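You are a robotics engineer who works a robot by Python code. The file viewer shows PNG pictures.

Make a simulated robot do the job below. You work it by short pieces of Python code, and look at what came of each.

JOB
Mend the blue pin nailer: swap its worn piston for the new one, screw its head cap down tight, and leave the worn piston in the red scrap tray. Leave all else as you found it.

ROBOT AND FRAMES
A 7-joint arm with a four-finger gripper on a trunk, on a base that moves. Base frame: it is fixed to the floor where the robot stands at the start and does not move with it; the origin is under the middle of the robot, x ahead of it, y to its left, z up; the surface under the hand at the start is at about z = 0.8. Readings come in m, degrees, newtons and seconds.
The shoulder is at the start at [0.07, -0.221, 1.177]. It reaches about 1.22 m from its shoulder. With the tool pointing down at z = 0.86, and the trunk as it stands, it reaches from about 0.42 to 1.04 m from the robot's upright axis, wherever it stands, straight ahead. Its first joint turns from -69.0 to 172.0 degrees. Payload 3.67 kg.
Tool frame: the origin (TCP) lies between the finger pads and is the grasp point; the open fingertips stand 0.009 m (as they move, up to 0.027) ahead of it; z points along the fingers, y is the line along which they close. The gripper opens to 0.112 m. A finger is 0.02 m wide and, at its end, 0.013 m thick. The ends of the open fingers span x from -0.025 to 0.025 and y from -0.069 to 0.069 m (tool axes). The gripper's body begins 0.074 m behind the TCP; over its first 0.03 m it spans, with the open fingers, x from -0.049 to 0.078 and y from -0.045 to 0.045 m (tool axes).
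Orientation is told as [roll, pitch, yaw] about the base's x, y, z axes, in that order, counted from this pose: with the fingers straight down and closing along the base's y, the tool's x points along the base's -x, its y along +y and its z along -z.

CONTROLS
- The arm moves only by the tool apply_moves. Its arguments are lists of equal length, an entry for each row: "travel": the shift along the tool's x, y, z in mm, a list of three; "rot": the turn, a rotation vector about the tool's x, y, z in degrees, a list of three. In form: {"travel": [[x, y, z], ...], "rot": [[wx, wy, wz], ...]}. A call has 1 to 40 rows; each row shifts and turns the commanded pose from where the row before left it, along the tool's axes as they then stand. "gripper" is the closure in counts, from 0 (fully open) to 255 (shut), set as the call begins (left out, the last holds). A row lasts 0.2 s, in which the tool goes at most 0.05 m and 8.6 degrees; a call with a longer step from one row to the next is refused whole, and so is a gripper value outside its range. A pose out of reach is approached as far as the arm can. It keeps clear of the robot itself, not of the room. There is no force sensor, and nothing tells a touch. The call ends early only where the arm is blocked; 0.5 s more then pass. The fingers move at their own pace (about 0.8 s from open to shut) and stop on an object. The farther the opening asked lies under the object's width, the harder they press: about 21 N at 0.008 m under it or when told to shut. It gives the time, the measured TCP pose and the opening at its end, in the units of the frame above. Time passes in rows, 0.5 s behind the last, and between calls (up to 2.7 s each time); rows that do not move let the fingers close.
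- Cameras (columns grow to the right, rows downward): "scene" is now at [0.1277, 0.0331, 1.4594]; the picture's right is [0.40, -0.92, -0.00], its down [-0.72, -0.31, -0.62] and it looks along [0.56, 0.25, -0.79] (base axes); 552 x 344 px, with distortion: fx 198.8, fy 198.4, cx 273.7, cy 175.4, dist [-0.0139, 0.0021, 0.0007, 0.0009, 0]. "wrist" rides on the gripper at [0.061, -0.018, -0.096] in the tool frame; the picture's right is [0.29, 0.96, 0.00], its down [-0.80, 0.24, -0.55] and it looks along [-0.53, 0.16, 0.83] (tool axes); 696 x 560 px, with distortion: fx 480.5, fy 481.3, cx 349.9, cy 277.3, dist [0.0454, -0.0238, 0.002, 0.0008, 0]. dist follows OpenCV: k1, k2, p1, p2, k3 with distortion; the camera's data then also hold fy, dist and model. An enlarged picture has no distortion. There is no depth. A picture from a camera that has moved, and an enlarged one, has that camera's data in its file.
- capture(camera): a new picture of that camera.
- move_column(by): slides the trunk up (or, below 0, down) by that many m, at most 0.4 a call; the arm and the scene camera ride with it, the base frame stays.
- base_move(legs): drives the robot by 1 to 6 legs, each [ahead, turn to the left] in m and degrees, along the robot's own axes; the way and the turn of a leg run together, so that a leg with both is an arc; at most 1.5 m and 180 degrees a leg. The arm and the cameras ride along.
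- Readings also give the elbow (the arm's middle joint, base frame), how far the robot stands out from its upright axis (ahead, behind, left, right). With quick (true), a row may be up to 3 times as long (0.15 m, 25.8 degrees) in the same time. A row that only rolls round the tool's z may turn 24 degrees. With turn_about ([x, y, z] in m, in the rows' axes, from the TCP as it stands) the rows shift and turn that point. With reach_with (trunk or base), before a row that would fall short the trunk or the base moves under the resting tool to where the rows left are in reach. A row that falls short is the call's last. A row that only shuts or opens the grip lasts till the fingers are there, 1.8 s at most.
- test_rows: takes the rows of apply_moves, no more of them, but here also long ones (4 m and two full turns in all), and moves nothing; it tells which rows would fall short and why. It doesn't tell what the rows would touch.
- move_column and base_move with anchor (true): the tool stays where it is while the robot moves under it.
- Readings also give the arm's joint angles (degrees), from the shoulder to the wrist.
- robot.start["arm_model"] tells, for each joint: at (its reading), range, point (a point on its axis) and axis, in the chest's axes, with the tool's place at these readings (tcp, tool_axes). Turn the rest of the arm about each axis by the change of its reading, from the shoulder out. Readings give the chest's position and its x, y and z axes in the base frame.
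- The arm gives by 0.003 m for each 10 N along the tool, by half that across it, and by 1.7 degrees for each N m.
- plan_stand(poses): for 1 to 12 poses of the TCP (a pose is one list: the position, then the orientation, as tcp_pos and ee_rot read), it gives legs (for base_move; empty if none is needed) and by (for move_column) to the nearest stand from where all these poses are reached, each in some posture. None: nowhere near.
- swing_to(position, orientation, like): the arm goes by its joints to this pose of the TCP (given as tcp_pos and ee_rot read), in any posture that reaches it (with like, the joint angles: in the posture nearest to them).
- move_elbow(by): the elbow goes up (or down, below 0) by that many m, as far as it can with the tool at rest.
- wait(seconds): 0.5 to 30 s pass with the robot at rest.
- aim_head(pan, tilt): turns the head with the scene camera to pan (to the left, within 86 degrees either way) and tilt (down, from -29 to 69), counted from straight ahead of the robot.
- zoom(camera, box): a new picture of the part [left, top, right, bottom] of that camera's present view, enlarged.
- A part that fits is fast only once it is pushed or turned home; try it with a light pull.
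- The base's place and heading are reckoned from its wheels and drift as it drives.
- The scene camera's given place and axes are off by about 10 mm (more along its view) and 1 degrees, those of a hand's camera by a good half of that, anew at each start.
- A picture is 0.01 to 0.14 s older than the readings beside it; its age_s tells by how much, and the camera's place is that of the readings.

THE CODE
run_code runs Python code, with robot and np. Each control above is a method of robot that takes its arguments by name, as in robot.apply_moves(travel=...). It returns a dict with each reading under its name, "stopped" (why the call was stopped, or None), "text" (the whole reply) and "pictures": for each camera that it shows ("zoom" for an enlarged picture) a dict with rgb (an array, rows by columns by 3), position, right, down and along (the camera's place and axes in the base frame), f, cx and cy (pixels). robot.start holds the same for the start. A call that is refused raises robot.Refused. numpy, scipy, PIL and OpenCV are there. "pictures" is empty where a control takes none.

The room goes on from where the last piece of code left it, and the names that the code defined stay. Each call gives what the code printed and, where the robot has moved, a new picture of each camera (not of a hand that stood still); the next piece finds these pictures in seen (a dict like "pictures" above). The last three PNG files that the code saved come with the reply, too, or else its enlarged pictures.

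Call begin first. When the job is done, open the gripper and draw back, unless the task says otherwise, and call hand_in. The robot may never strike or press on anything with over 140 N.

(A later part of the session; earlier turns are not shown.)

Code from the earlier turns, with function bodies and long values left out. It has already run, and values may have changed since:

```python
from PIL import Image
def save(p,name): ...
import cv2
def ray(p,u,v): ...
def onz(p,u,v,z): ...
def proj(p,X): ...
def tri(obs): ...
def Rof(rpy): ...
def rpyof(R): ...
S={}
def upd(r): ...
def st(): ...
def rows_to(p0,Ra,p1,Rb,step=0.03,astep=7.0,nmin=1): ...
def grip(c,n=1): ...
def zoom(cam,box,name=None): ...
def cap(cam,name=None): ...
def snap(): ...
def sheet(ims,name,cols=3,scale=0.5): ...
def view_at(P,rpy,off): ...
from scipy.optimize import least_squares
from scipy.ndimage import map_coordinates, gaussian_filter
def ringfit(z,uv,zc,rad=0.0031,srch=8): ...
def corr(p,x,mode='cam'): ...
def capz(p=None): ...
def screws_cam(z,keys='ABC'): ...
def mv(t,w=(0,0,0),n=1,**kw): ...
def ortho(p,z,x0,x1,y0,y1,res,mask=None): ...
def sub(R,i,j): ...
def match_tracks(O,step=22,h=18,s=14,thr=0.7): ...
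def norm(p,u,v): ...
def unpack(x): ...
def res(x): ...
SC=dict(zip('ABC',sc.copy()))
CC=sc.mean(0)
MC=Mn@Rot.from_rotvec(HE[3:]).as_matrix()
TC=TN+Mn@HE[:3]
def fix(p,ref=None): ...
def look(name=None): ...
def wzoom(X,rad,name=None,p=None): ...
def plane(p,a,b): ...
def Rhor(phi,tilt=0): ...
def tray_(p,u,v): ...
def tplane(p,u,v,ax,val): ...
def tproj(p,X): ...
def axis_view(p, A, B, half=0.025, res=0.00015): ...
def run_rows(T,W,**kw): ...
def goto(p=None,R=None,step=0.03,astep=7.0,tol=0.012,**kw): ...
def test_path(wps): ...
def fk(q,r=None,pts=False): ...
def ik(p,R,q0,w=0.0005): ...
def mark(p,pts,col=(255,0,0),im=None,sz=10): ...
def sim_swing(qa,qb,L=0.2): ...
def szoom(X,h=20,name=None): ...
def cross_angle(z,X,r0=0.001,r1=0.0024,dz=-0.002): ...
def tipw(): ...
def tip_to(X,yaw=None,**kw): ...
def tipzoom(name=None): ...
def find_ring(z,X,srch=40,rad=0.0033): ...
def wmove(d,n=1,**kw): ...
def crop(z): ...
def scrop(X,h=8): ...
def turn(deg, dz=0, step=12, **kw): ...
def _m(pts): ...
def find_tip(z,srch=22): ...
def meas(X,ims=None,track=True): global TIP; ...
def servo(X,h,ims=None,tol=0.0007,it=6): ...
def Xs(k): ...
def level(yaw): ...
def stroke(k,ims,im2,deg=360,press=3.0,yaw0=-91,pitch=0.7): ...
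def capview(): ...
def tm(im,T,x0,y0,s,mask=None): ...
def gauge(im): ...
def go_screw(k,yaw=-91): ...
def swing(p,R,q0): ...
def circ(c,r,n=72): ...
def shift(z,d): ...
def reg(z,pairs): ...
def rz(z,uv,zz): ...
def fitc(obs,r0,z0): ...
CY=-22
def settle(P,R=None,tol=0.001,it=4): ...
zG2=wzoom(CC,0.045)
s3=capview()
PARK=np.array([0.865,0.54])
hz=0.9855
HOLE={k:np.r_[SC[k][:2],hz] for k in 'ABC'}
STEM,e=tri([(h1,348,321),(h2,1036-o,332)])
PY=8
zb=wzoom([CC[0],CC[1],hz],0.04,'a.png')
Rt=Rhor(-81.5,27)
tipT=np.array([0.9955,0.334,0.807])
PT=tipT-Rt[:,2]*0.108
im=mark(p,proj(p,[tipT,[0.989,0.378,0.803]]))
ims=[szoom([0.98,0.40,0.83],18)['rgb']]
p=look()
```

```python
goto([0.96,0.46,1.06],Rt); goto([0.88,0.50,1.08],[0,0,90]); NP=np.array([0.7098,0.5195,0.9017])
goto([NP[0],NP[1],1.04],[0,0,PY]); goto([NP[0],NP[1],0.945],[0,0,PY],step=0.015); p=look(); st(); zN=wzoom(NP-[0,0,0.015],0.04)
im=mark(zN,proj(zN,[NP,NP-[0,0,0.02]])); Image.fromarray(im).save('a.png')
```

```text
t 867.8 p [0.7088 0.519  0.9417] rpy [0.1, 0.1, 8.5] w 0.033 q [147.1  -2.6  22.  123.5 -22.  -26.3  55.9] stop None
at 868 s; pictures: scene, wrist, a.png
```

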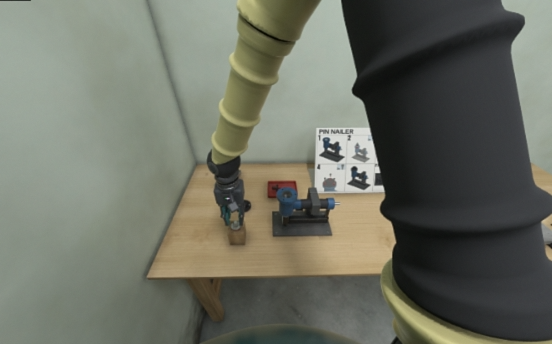

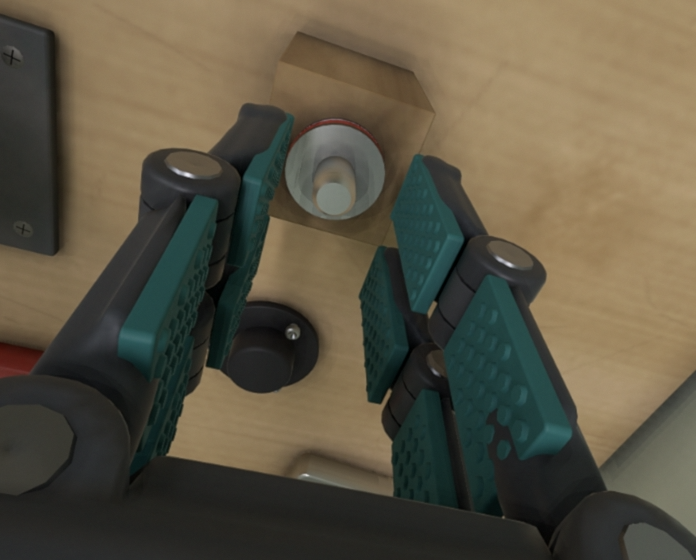

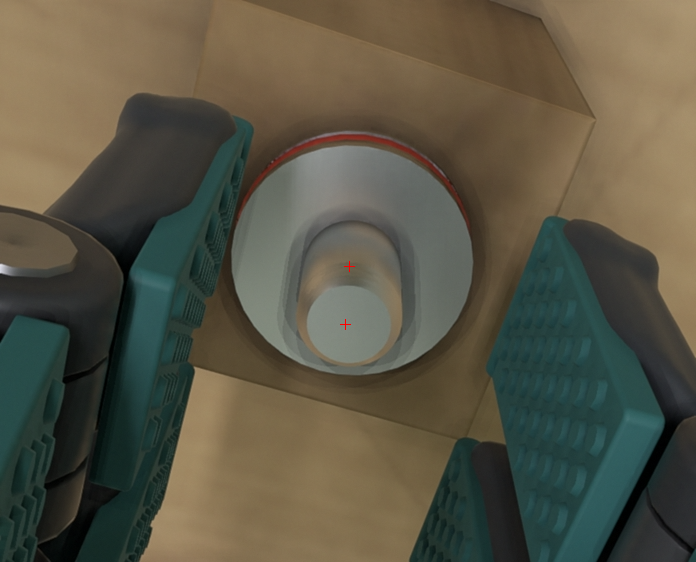

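```python
r=upd(robot.move_elbow(by=-0.15)); st(); print(r['elbow'])
NP2=onz(zN,349,325,0.9017); print(NP2)
goto([NP2[0],NP2[1],0.925],[0,0,PY],step=0.006); settle([NP2[0],NP2[1],0.9135],[0,0,PY],tol=0.0012)
ims=[wzoom(NP-[0,0,0.015],0.04)['rgb']]
grip(212,2); grip(250,3); look(); st(); NPT=S['p'].copy(); ims.append(wzoom(NP-[0,0,0.015],0.04)['rgb'])
wmove([0,0,0.02],n=6); look(); ims.append(szoom(NP,14)['rgb']); wmove([0,0,0.08],n=12); look(); st(); ims.append(szoom(NP+[0,0,0.03],22)['rgb'])
sheet(ims,'a.png',cols=2,scale=0.7)
```

```text
t 869.9 p [0.709  0.5198 0.9412] rpy [0.1, 0.0, 8.5] w 0.033 q [128.2  24.9  47.2 123.5 -69.9 -53.2  94.7] stop None
[0.7637, 0.1254, 1.4425]
[0.7097 0.52   0.9017]
settled [0.6 0.5 0.2] [-0.2 -0.   8. ]
t 876.4 p [0.71   0.5206 0.913 ] rpy [-0.2, 0.0, 8.1] w 0.0087 q [125.9  23.4  45.7 123.  -72.3 -51.3  96.7] stop None
t 881.8 p [0.7095 0.5202 1.0122] rpy [-0.2, 0.0, 8.1] w 0.0087 q [132.7  26.8  50.8 122.5 -62.8 -59.1  91.2] stop None
at 882 s; pictures: scene, wrist, a.png
```

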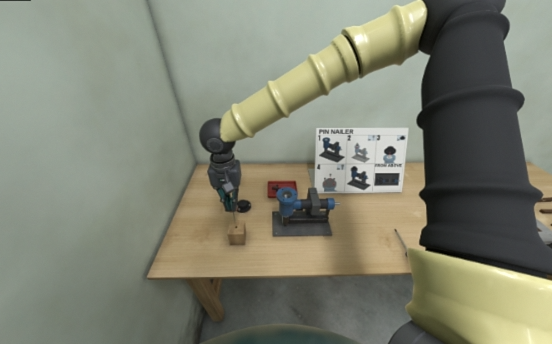

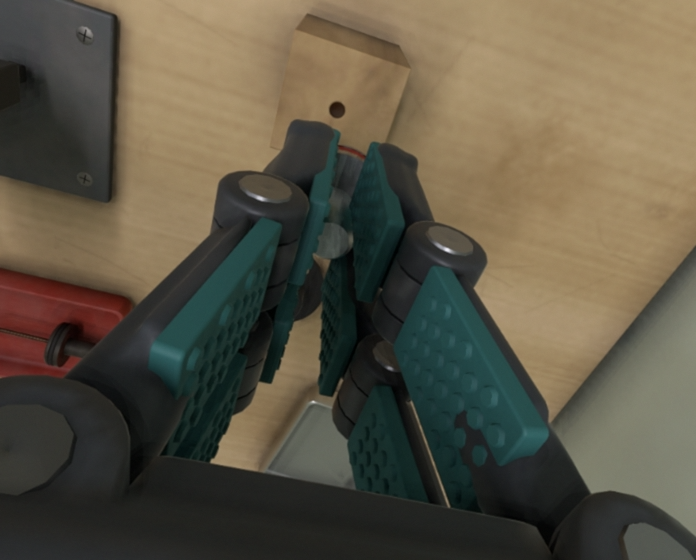

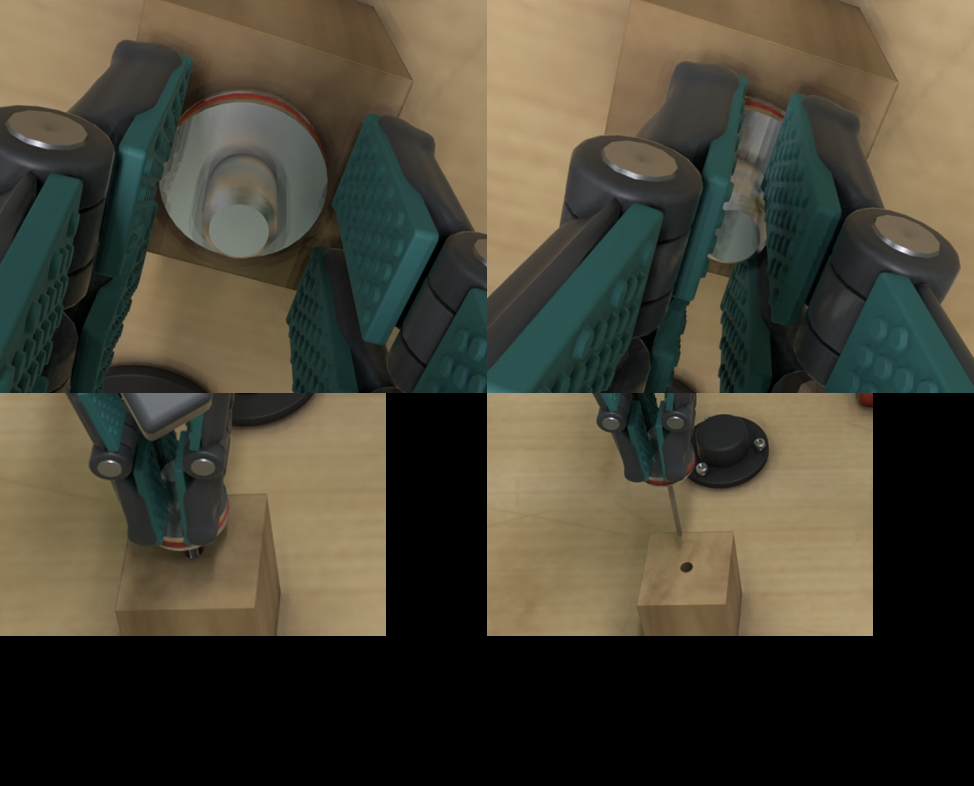

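```python
goto([0.71,0.51,1.135],[0,0,PY]); goto([CC[0],CC[1],1.135],[0,0,98],step=0.02); settle([CC[0],CC[1],1.11],[0,0,98],tol=0.0015); a=szoom(CC+[0,0,0.04],18); pa=S['last']
goto([CC[0],CC[1],1.11],[0,0,PY]); settle([CC[0],CC[1],1.11],[0,0,PY],tol=0.0015); b=szoom(CC+[0,0,0.04],18); zb=wzoom([CC[0],CC[1],hz],0.04)
sheet([a['rgb'],b['rgb']],'a.png',cols=2,scale=1)
```

```text
settled [ 0.6 -0.9  0.1] [ 0.3 -0.1 98. ]
settled [-0.2  0.2 -0.2] [-0.  -0.3  7.8]
at 896 s; pictures: scene, wrist, a.png
```

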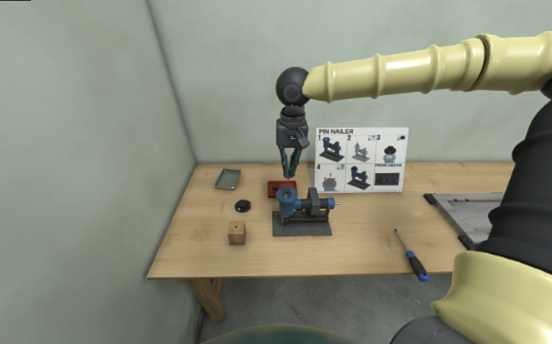

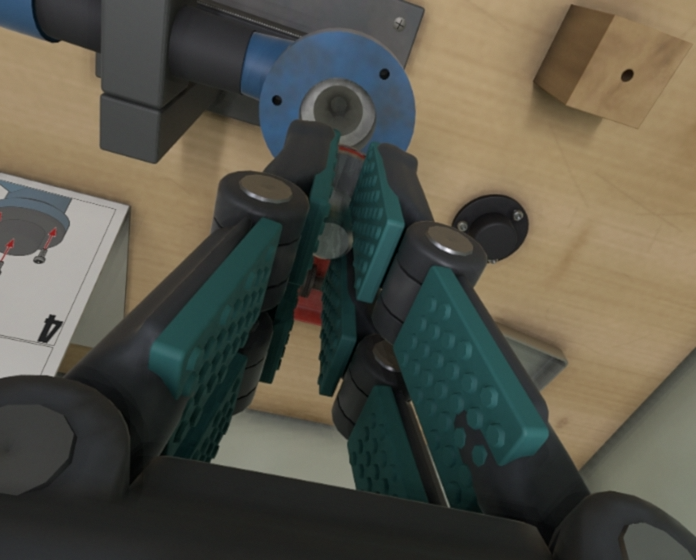

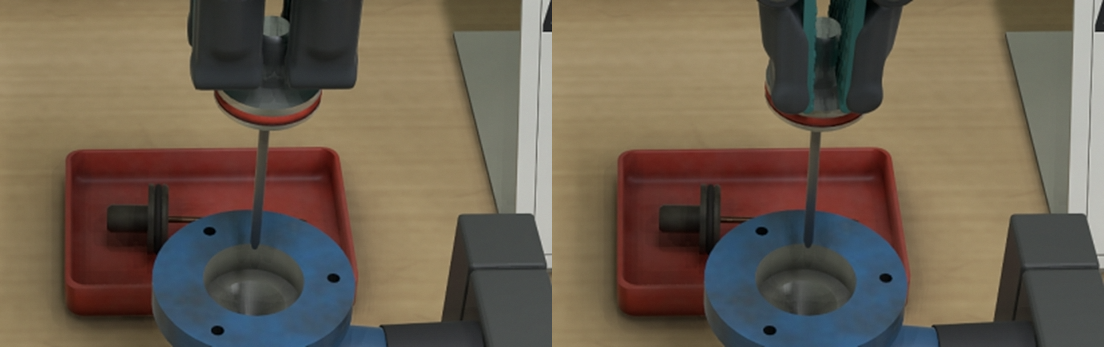

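```python
wmove([0,0,-0.035],n=8); look(); st(); ims=[capview()['rgb']]
wmove([CC[0]-S['p'][0],CC[1]-S['p'][1],-0.025],n=8); look(); st(); ims.append(capview()['rgb'])
wmove([CC[0]-S['p'][0],CC[1]-S['p'][1],1.033-S['p'][2]],n=8); look(); st(); ims.append(capview()['rgb']); zz=wzoom([CC[0],CC[1],hz],0.04); ims.append(zz['rgb'][:347,72:624])
sheet(ims,'a.png',cols=2,scale=1)
```

```text
t 899.0 p [0.7848 0.3483 1.0736] rpy [-0.1, -0.2, 7.7] w 0.0087 q [137.9  52.4  50.5 125.9 -67.  -75.8  77.5] stop None
t 901.6 p [0.7836 0.3474 1.0486] rpy [-0.1, -0.2, 7.7] w 0.0087 q [136.2  52.3  49.5 126.8 -69.3 -73.9  78.5] stop None
t 903.9 p [0.785  0.3501 1.0342] rpy [-0.1, -0.2, 7.7] w 0.0087 q [134.8  52.2  49.3 127.  -70.7 -73.   79.1] stop None
at 904 s; pictures: scene, wrist, a.png
```

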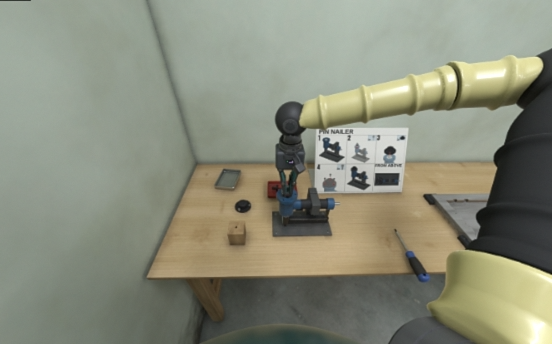

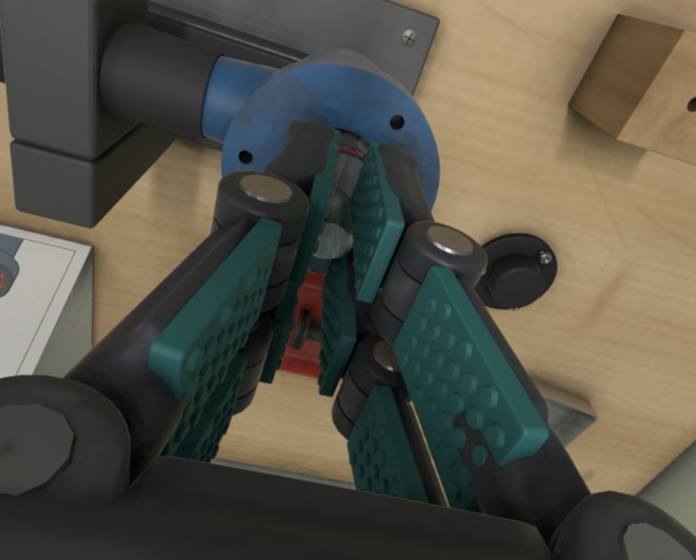

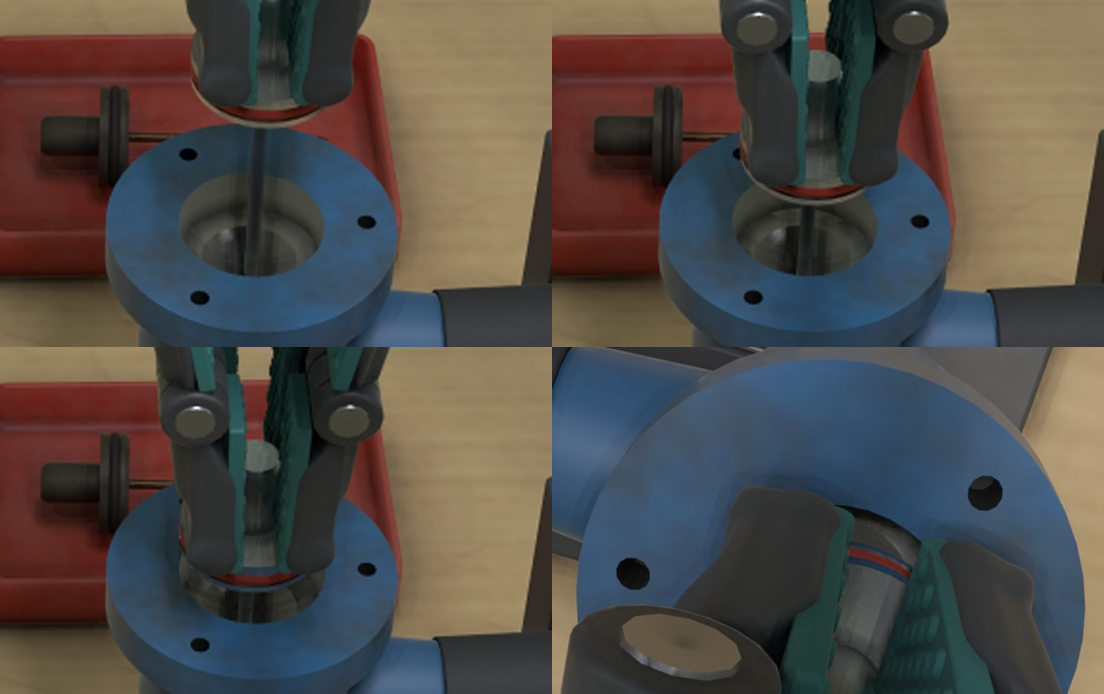

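```python
def find_hole(z,X):
    c=proj(z,X)[0]; rpx=z['f']*0.00225/((X-z['position'])@z['along']); h=int(rpx*3.2)
    x0,y0=max(0,int(c[0])-h),max(0,int(c[1])-h); im=z['rgb'][y0:int(c[1])+h,x0:int(c[0])+h].astype(float)
    bl=im[...,2]-im[...,0]; m=(cv2.GaussianBlur(bl,(0,0),1)<0.45*np.percentile(bl,75)).astype(np.uint8)
    n,lab,stt,cen=cv2.connectedComponentsWithStats(m); A0=np.pi*rpx**2*0.9
    c_=[(abs(np.log(stt[i,4]/A0)),i) for i in range(1,n)]
    if not c_ or min(c_)[0]>0.35: return None
    return cen[min(c_)[1]]+[x0,y0]
def body_reg(keys='AB',show=None):
    look(); z=wzoom([CC[0],CC[1],hz],0.042); prs=[(HOLE[k],find_hole(z,HOLE[k])) for k in keys]; prs=[q for q in prs if q[1] is not None]
    z2,d,r=reg(z,prs); print('  reg',len(prs),np.round(d*1000,1),np.round(r,1),'tool-CC',np.round((z2['tcp']-CC)[:2]*1000,1),'z',round(z2['tcp'][2],4))
    return z2
for k in range(5):
    z=body_reg(); e=(CC-z['tcp'])[:2]
    if np.hypot(*e)<0.0005: break
    wmove([e[0]*0.8,e[1]*0.8,-0.0005],n=2)
wmove([0,0,-0.008],n=6); z=body_reg(); ims=[capview()['rgb']]
wmove([0,0,-0.005],n=5); z=body_reg(); ims.append(capview()['rgb'])
sheet(ims,'a.png',cols=2,scale=1)
```

```text
reg 2 [-0.4 -0.7  0.1] [-0.2 -0.2  0.2  0.2] tool-CC [0.3 1.1] z 1.0343
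  reg 2 [-0.2  0.3  0.4] [-0.2 -0.2  0.3  0.2] tool-CC [0.  0.2] z 1.0334
  reg 1 [0.1 0.5 0.1] [0.1 0. ] tool-CC [ 0.3 -0.1] z 1.0249
  reg 1 [-0.  -0.4 -0.1] [-0.1 -0. ] tool-CC [ 0.1 -0.4] z 1.0217
at 909 s; pictures: scene, wrist, a.png
```

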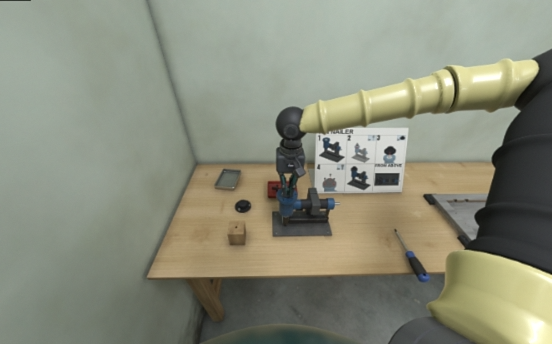

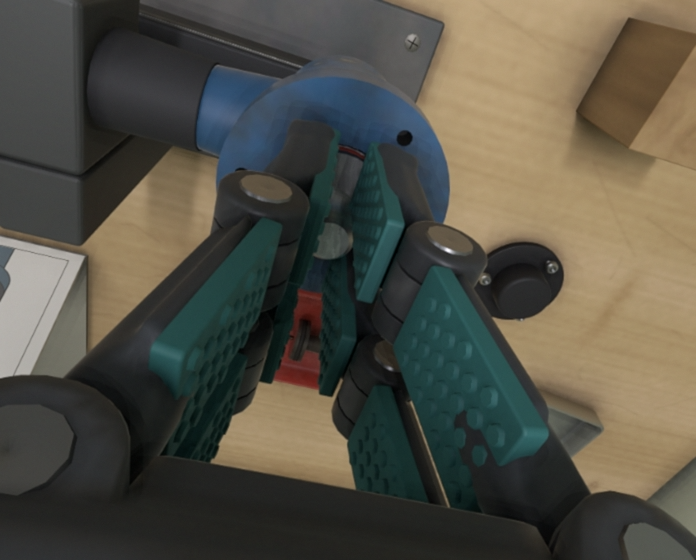

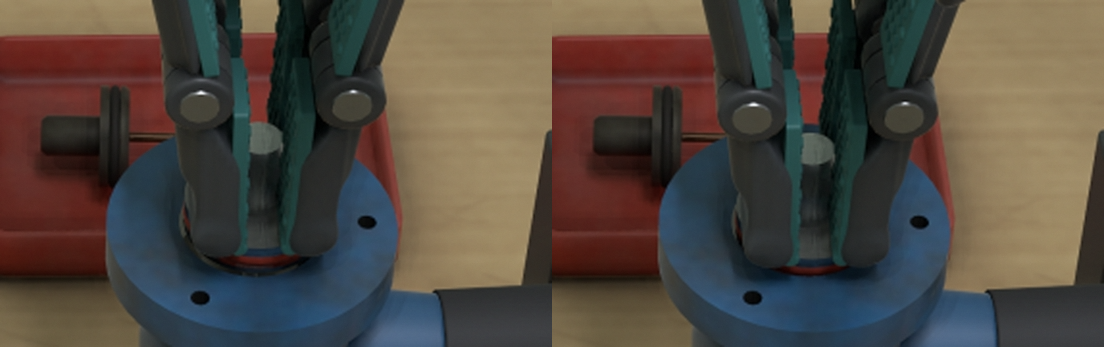

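```python
ims=[]
for dz in [0.005,0.004,0.002]:
    wmove([0,0,-dz],n=4); look(); st(); ims.append(capview()['rgb'])
sheet(ims,'a.png',cols=2,scale=1)
```

```text
t 910.7 p [0.7844 0.348  1.016 ] rpy [0.0, -0.2, 7.7] w 0.0087 q [133.8  52.2  48.  127.5 -72.4 -71.3  79.6] stop None
t 912.3 p [0.7841 0.3481 1.0129] rpy [-0.1, -0.2, 7.7] w 0.0087 q [133.7  51.9  47.9 127.6 -72.6 -71.1  79.8] stop None
t 913.6 p [0.7843 0.348  1.0128] rpy [0.0, -0.2, 7.7] w 0.0087 q [133.7  52.   47.9 127.6 -72.5 -71.   79.7] stop None
at 914 s; pictures: scene, wrist, a.png
```

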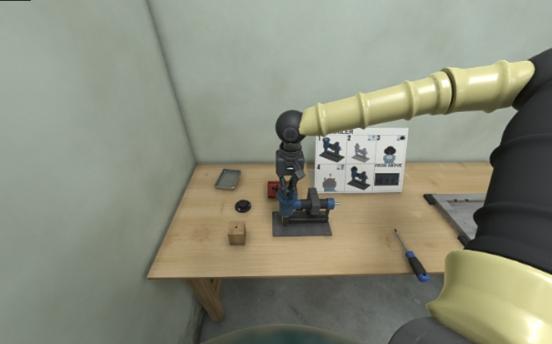

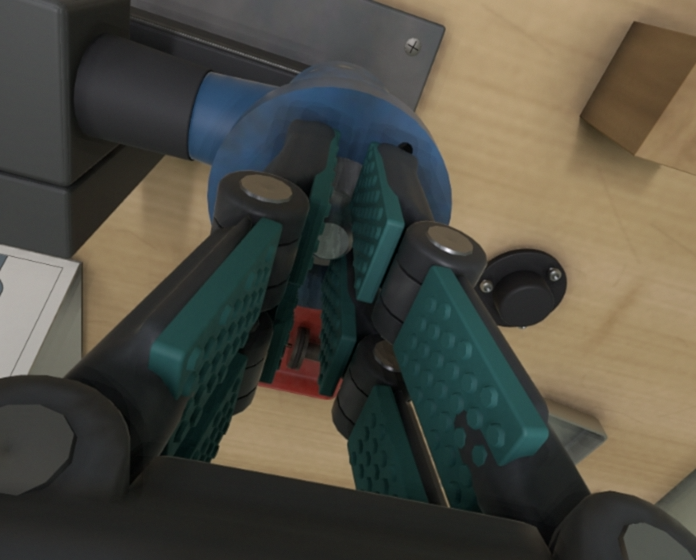

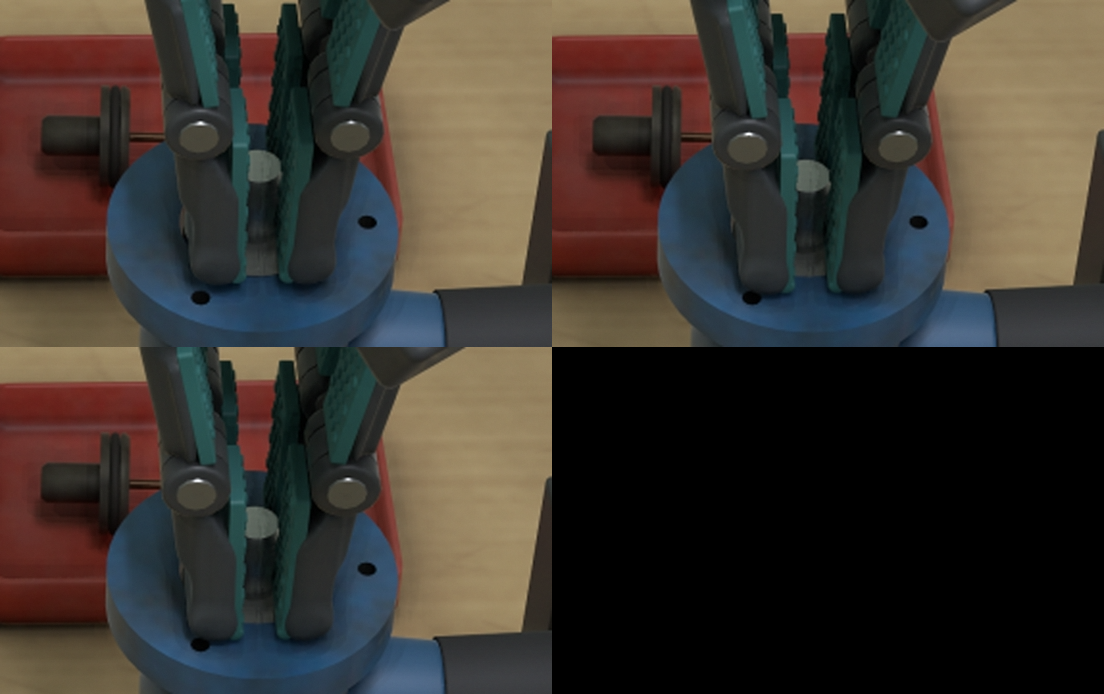

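```python
wmove([0,0,0.002]); grip(180,3); wmove([0,0,0.03],n=5); grip(100)
view_at(CC,[0,0,CY],[-0.03,0,0.09]); n1=body_reg('ABC'); s1=capview()
view_at(CC,[0,-10,70],[-0.02,0,0.09]); n2=body_reg('ABC')
i1=mark(n1,proj(n1,[STEM])); i2=mark(n2,proj(n2,[STEM]))
sheet([i1,i2],'a.png',cols=2,scale=1); sheet([s3['rgb'],s1['rgb']],'b.png',cols=2,scale=1)
```

```text
reg 3 [-0.9  0.4  0.1] [-0.6 -0.1  0.3  0.1  0.2 -0.1] tool-CC [-28.4   8.8] z 1.0847
  reg 3 [ 1.3 -0.6 -0. ] [-0.1 -0.3 -0.3  0.   0.2  0.3] tool-CC [-13.5 -32.1] z 1.0819
at 923 s; pictures: scene, wrist, a.png, b.png
```

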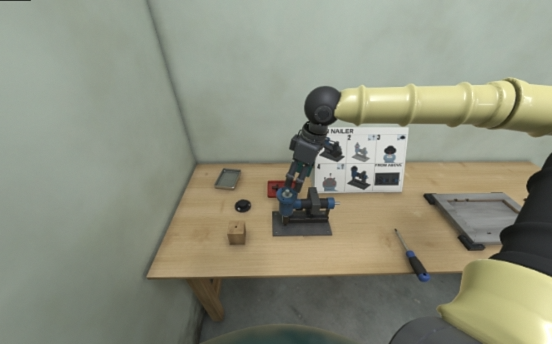

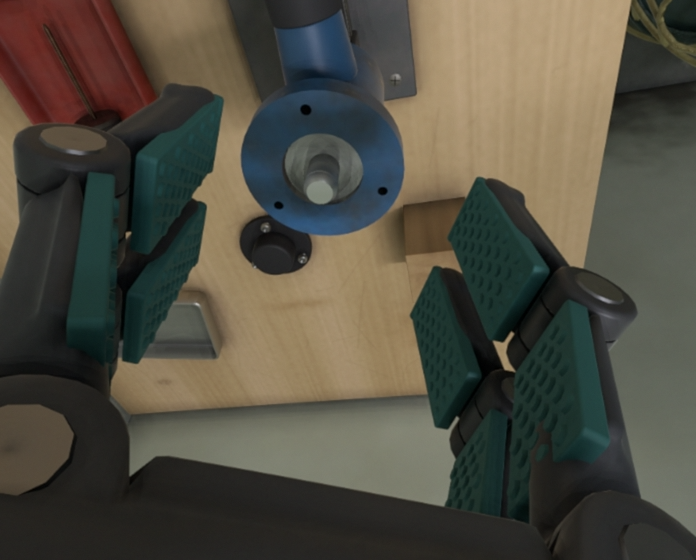

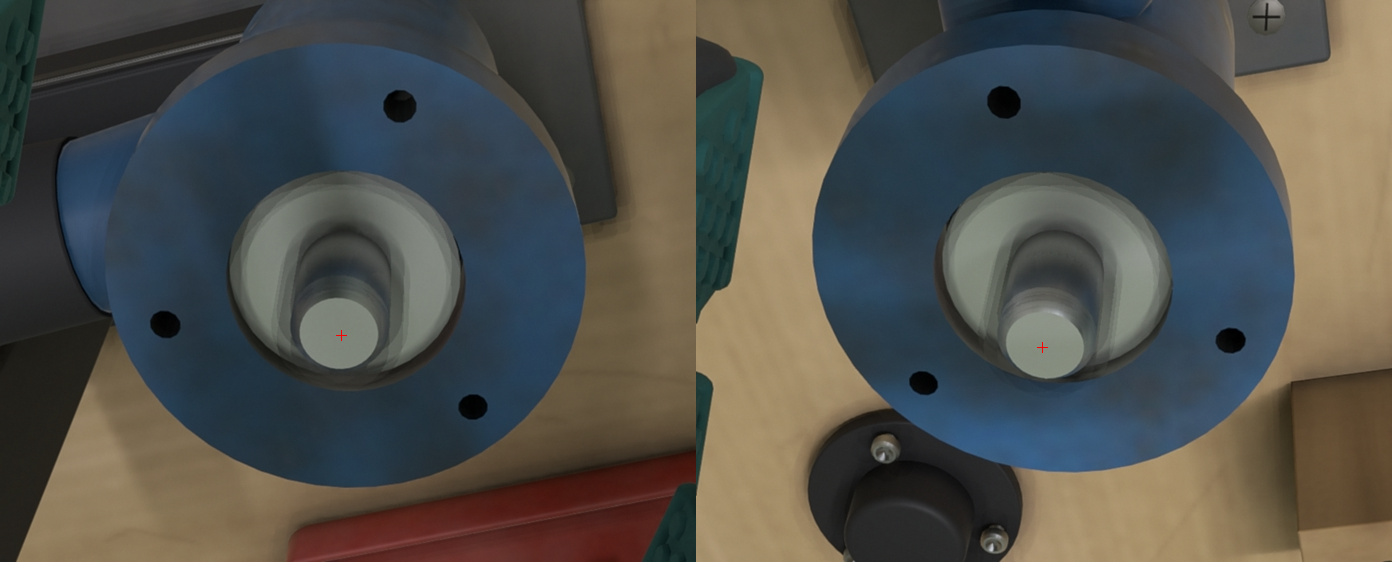

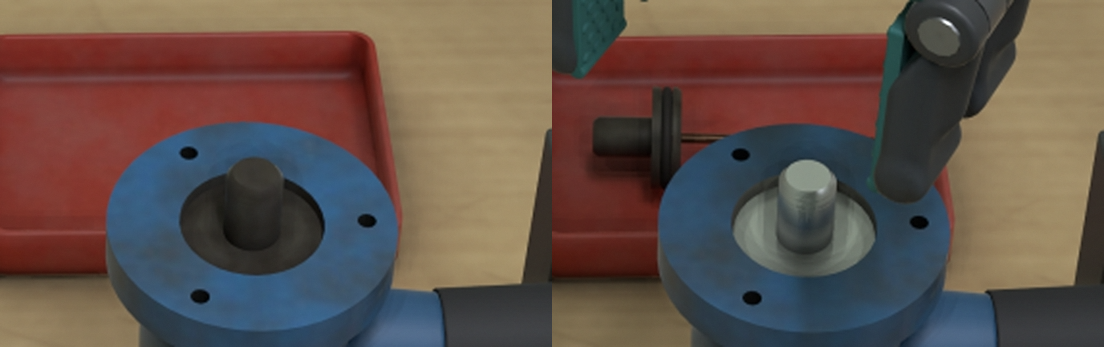

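```python
goto([0.80,0.42,1.12],[0,0,20]); grip(130); goto([*PARK,1.02],[0,0,CY]); goto([*PARK,0.90],[0,0,CY],step=0.015); p=look(); st()
zP=wzoom([*PARK,0.81],0.045)
def edge_circle(z,c,r,angs,w=0.002,sign=None):
    # radial edge search for a circle at height c[2]; returns fitted centre (fixed radius r) and points
    g=gaussian_filter(np.log(z['rgb'].astype(float)+10),(1,1,0)); pts=[]
    for a in angs:
        d=np.array([np.cos(a),np.sin(a),0]); s=np.linspace(r-w,r+w,81); uv=proj(z,c+s[:,None]*d)
        if uv.min()<2 or uv[:,0].max()>z['rgb'].shape[1]-3 or uv[:,1].max()>z['rgb'].shape[0]-3: continue
        pr=np.stack([map_coordinates(g[...,k],[uv[:,1],uv[:,0]],order=1) for k in range(3)],1); gr=np.gradient(pr,axis=0)
        gr=np.linalg.norm(gr,axis=1) if sign is None else sign*gr.sum(1); pts.append(c+s[gr.argmax()]*d)
    pts=np.array(pts); s=least_squares(lambda x:(np.hypot(*(pts[:,:2]-x[:2]).T)-r)*1000,c[:2],loss='soft_l1',f_scale=0.15,x_scale=1e-3)
    return np.r_[s.x,c[2]],pts,s.fun
dzp=0.801-0.9855
PS={}
for k in 'ABC':
    X=np.r_[PARK+(SC[k]-CC)[:2],SC[k][2]+dzp+0.006]; s,cc=ringfit(zP,proj(zP,X)[0],X[2],rad=0.0033,srch=18); PS[k]=onz(zP,*cc,X[2]); print(k,PS[k],s)
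pc=np.mean(list(PS.values()),0); dyaw=[np.degrees(np.arctan2(*(PS[k]-pc)[1::-1])-np.arctan2(*(SC[k]-CC)[1::-1])) for k in 'ABC']; print(pc,dyaw)
c,pts,f=edge_circle(zP,np.r_[pc[:2],0.9912+dzp],0.0359,np.radians(np.arange(-110,70,6)),sign=1); print(c,np.round(f,1))
Image.fromarray(mark(zP,proj(zP,np.vstack([pts,list(PS.values())])),sz=5)).save('a.png')
```

```text
t 929.8 p [0.8635 0.5393 0.9017] rpy [0.3, -0.1, -21.7] w 0.0546 q [120.2  25.4  44.7 104.6 -67.1 -55.5 107.2] stop None
A [0.8697 0.5104 0.8174] 1.78700717437786
B [0.8396 0.5492 0.8174] 1.6888707563197087
C [0.888  0.5564 0.8175] 1.4280584371081768
[0.8658 0.5387 0.8174] [np.float64(-0.14028854437677798), np.float64(0.07271025765958342), np.float64(0.5114004807972965)]
[0.8673 0.539  0.8067] [ 0.2  0.2  0.2  0.1  0.2  0.1  0.1  0.  -0.   0.  -0.1 -0.1 -0.1 -0.
 -0.1 -0.  -0.  -0.1  0.  -0.   0.   0.1  0.1 -0.  -2.4  0.2  0.2  0.7
  1.   1.1]
at 930 s; pictures: scene, wrist, a.png
```

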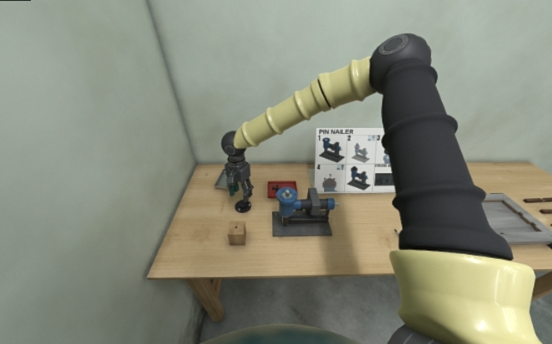

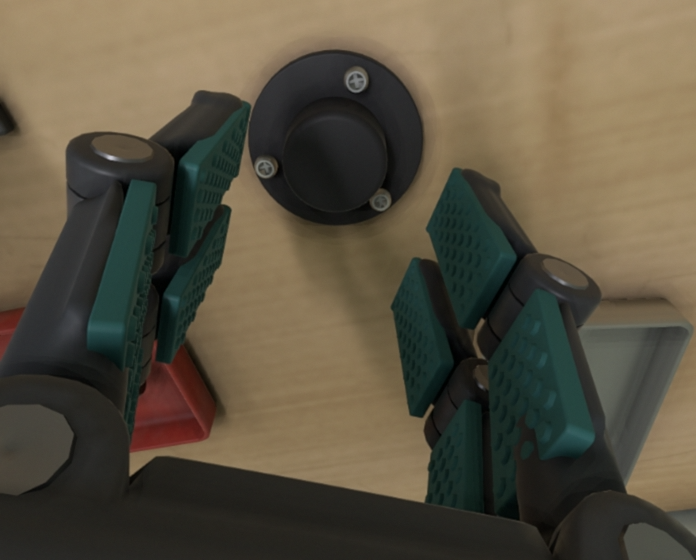

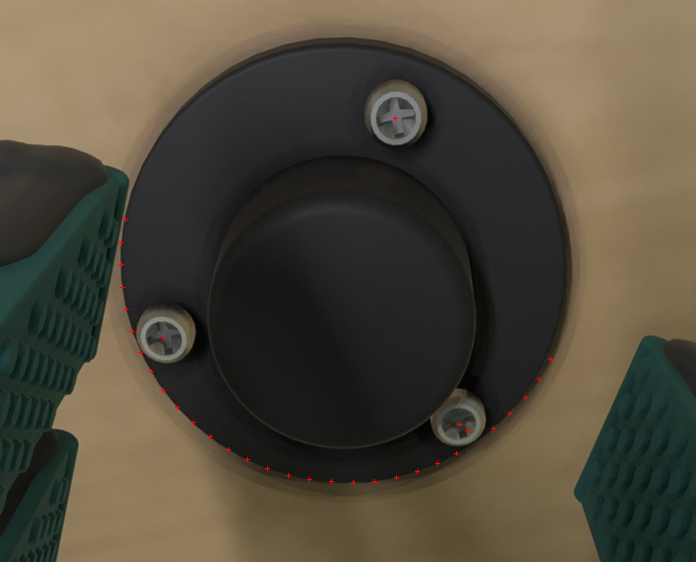

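```python
goto([0.8665,0.539,0.86],[0,0,CY],step=0.008); settle([0.8665,0.539,0.844],[0,0,CY],tol=0.0011)
def capzoom():
    z=zoom('wrist',[215,45,465,246]); 
    for k in ['position','right','down','along','tcp','R']: z[k]=S['last'][k]
    return z
ims=[capzoom()['rgb']]
grip(155,2); grip(192,3); look(); st(); ims.append(capzoom()['rgb'])
wmove([0,0,0.012],n=6); wmove([0,0,0.05],n=5); look(); st(); zc=capzoom(); ims.append(zc['rgb']); ims.append(szoom(S['p']+[0,0,-0.03],10)['rgb'])
sheet(ims,'a.png',cols=2,scale=0.7)
```

```text
settled [ 0.5  0.2 -0.6] [  0.2   0.1 -22.2]
t 937.1 p [0.8664 0.5395 0.8431] rpy [0.1, 0.1, -21.8] w 0.0396 q [116.1  24.   42.8 103.3 -70.1 -51.8 108.4] stop None
t 940.5 p [0.865  0.5375 0.9061] rpy [0.1, 0.1, -21.8] w 0.0396 q [120.6  25.5  44.6 104.4 -66.5 -55.7 106.6] stop None
at 941 s; pictures: scene, wrist, a.png
```

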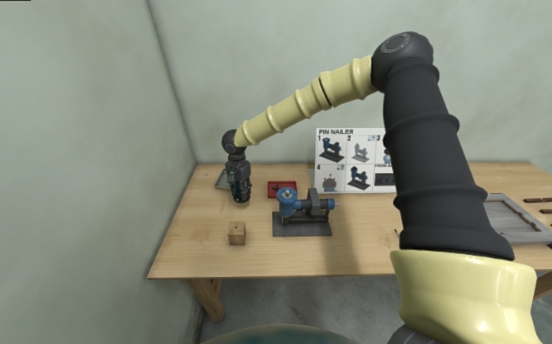

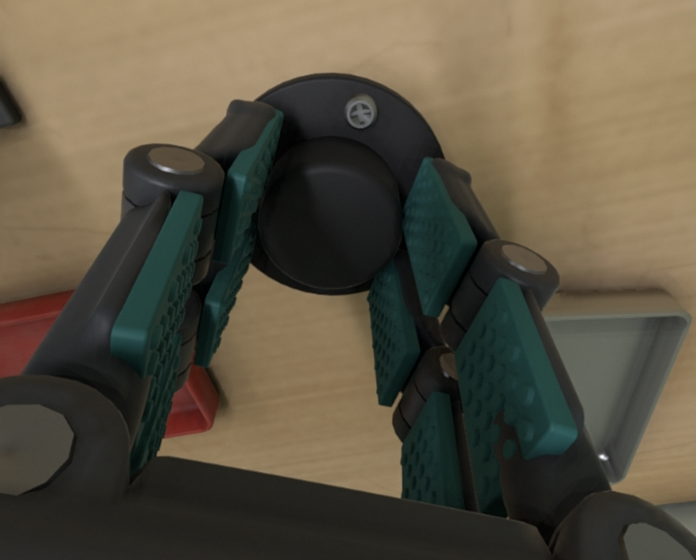

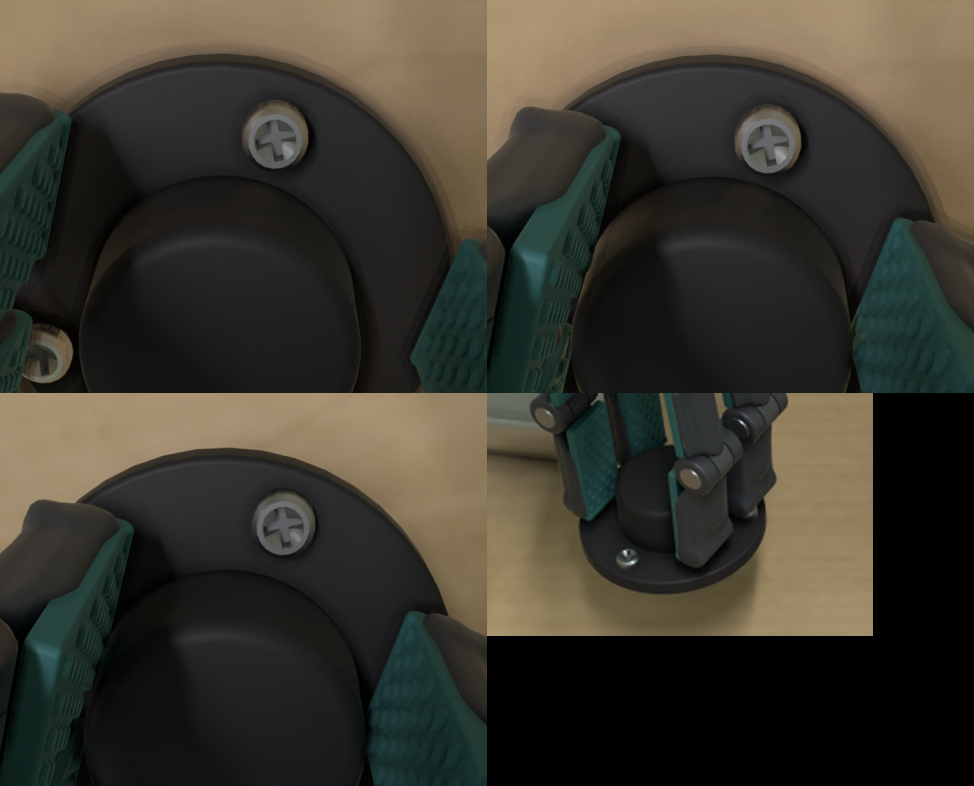

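```python
def toolcam(z):
    q=dict(z); q['position']=TC.copy(); q['right'],q['down'],q['along']=MC.T; return q
def cap_hand(z,zb=0.042,show=None):
    q=toolcam(z)
    c,pts,f=edge_circle(q,np.array([0,0,zb]),0.0359,np.radians(np.arange(-40,44,4)),w=0.003,sign=1)
    X=np.array([c[0]+0.02846,c[1],zb-0.0104]); s,cc=ringfit(q,proj(q,X)[0],X[2],rad=0.0033,srch=16); B=onz(q,*cc,X[2])
    if show is not None: show.append(mark(q,proj(q,np.vstack([pts,[B]])),sz=5))
    print('cap centre',np.round(c*1000,2),'B',np.round((B-c)*1000,2),'az',round(np.degrees(np.arctan2(*(B-c)[1::-1])),2),'rms',round(np.median(abs(f)),2)); return c,B
ims=[]; cH,BH=cap_hand(zc,show=ims)
goto([0.85,0.52,1.09],[0,0,CY],step=0.02); goto([CC[0],CC[1],1.09],[0,0,CY],step=0.02); goto([CC[0],CC[1],1.06],[0,0,CY],step=0.008); look(); st()
z=capzoom(); ims.append(z['rgb']); s1=capview(); ims.append(s1['rgb']); ims.append(zG2['rgb'])
sheet(ims,'a.png',cols=2,scale=0.8)
```

```text
cap centre [ 0.11  0.11 42.  ] B [ 28.81  -0.47 -10.4 ] az -0.94 rms 0.02
t 947.6 p [0.7822 0.3474 1.0584] rpy [0.4, 0.0, -21.8] w 0.0396 q [143.1  48.9  42.2 126.5 -64.9 -69.4 105.2] stop None
at 948 s; pictures: scene, wrist, a.png
```

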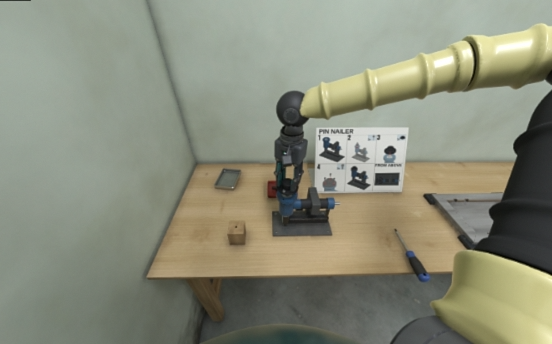

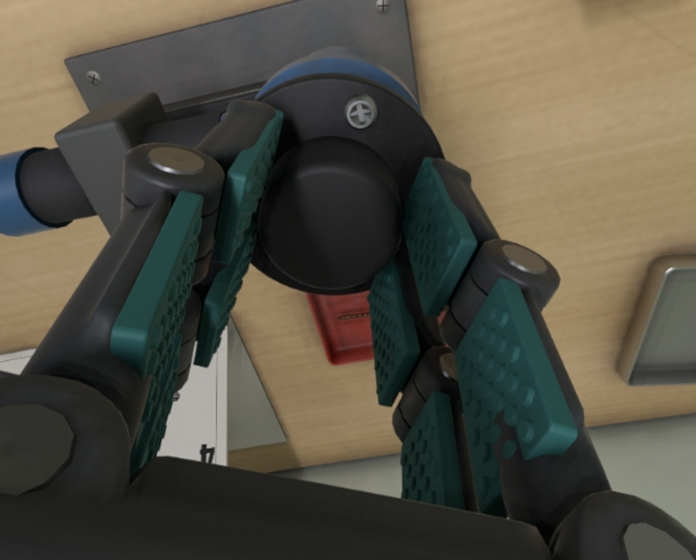

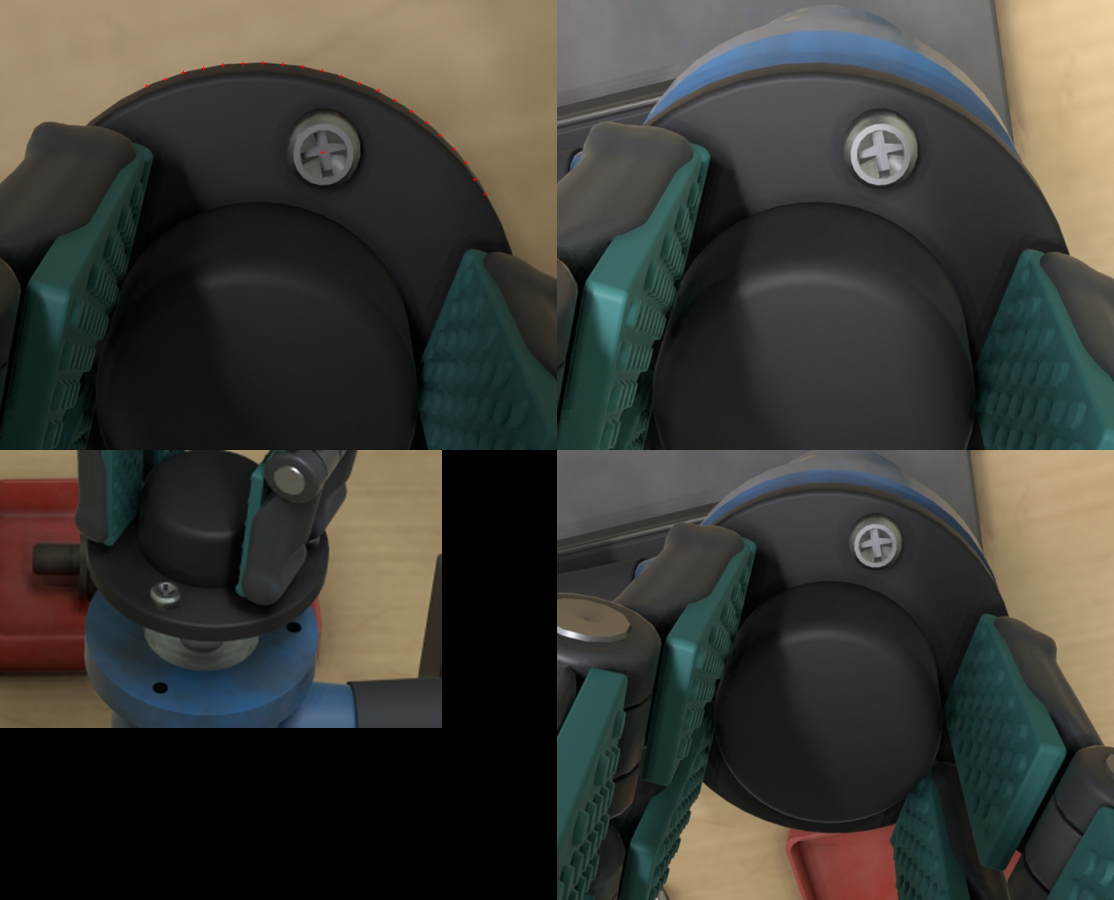

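```python
def blue_c(z,show=None):
    f=gaussian_filter(z['rgb'].astype(float),(1,1,0)); bl=f[...,2]-f[...,0]; pts=[]
    c=np.r_[CC[:2],hz]; a0=np.arctan2(z['R'][1,0],z['R'][0,0])
    for a in a0+np.radians(np.arange(-44,44,3)):
        d=np.array([np.cos(a),np.sin(a),0]); s=np.linspace(0.0359-0.003,0.0359+0.003,121); uv=proj(z,c+s[:,None]*d)
        if uv.min()<2: continue
        pr=map_coordinates(bl,[uv[:,1],uv[:,0]],order=1); gr=-np.gradient(pr); k=gr.argmax()
        if pr[max(0,k-8)]>25: pts.append(c+s[k]*d)
    pts=np.array(pts); s=least_squares(lambda x:(np.hypot(*(pts[:,:2]-x[:2]).T)-0.0359)*1000,c[:2],loss='soft_l1',f_scale=0.1,x_scale=1e-3)
    if show is not None: show.append(mark(z,proj(z,pts),sz=4)[:260])
    return np.r_[s.x,hz],len(pts),np.median(abs(s.fun))
def cap_err(show=None):
    look(); z=capzoom(); c,n,m=blue_c(z,show); cc=z['tcp']+z['R']@cH; e=c-cc
    print('err',np.round(e*1000,2),n,round(m,2),'rpy',np.round(rpyof(z['R']),2)); return e
ims=[]
goto([CC[0],CC[1],1.055],[0,0,-22.75],step=0.004); e=cap_err()
for zt in [0.018,0.012]:
    for k in range(3):
        wmove([e[0]*0.8,e[1]*0.8,e[2]+zt],n=3); e=cap_err()
        if np.hypot(*e[:2])<0.0005: break
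cap_err(ims); ims.append(capview()['rgb'])
sheet(ims,'a.png',cols=2,scale=1)
```

```text
err [ -1.17  -0.93 -27.18] 22 0.03 rpy [ -0.05  -0.02 -22.6 ]
err [  0.41  -1.42 -19.99] 24 0.03 rpy [ -0.02  -0.03 -22.58]
err [ -0.41   0.05 -15.73] 29 0.02 rpy [ -0.04  -0.01 -22.59]
err [ -0.07  -0.05 -13.37] 26 0.03 rpy [ -0.02  -0.   -22.57]
err [ -0.08   0.01 -13.42] 27 0.02 rpy [ -0.02  -0.   -22.58]
at 954 s; pictures: scene, wrist, a.png
```

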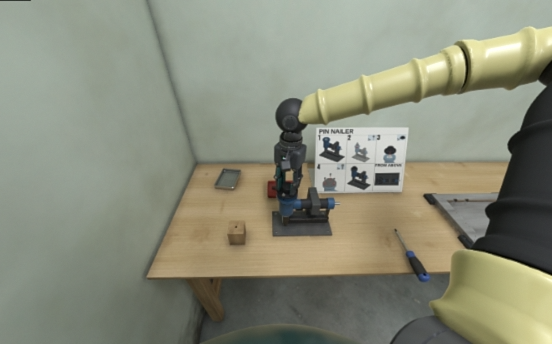

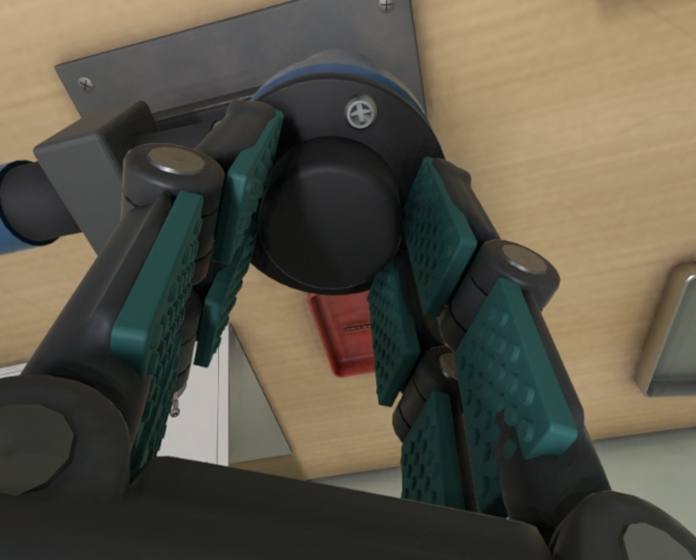

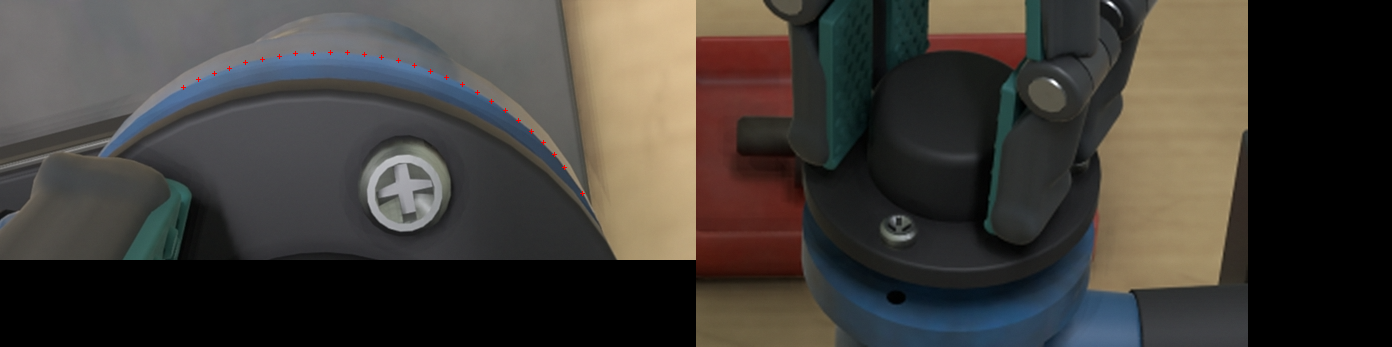

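```python
ims=[]
for k in range(3):
    c=e[:2]*0.6 if np.hypot(*e[:2])>0.0003 else np.zeros(2)
    wmove([c[0],c[1],-0.003],n=3); e=cap_err()
cap_err(ims); ims.append(capview()['rgb'])
sheet(ims,'a.png',cols=2,scale=1)
```

```text
err [ -0.9  -0.2 -10.6] 25 0.02 rpy [  0.03  -0.03 -22.57]
err [ 0.26  0.47 -6.93] 24 0.02 rpy [ -0.05  -0.02 -22.58]
err [ 0.12  0.57 -3.88] 16 0.03 rpy [ -0.07  -0.03 -22.61]
err [ 0.17  0.59 -3.89] 16 0.02 rpy [ -0.01  -0.03 -22.61]
at 958 s; pictures: scene, wrist, a.png
```

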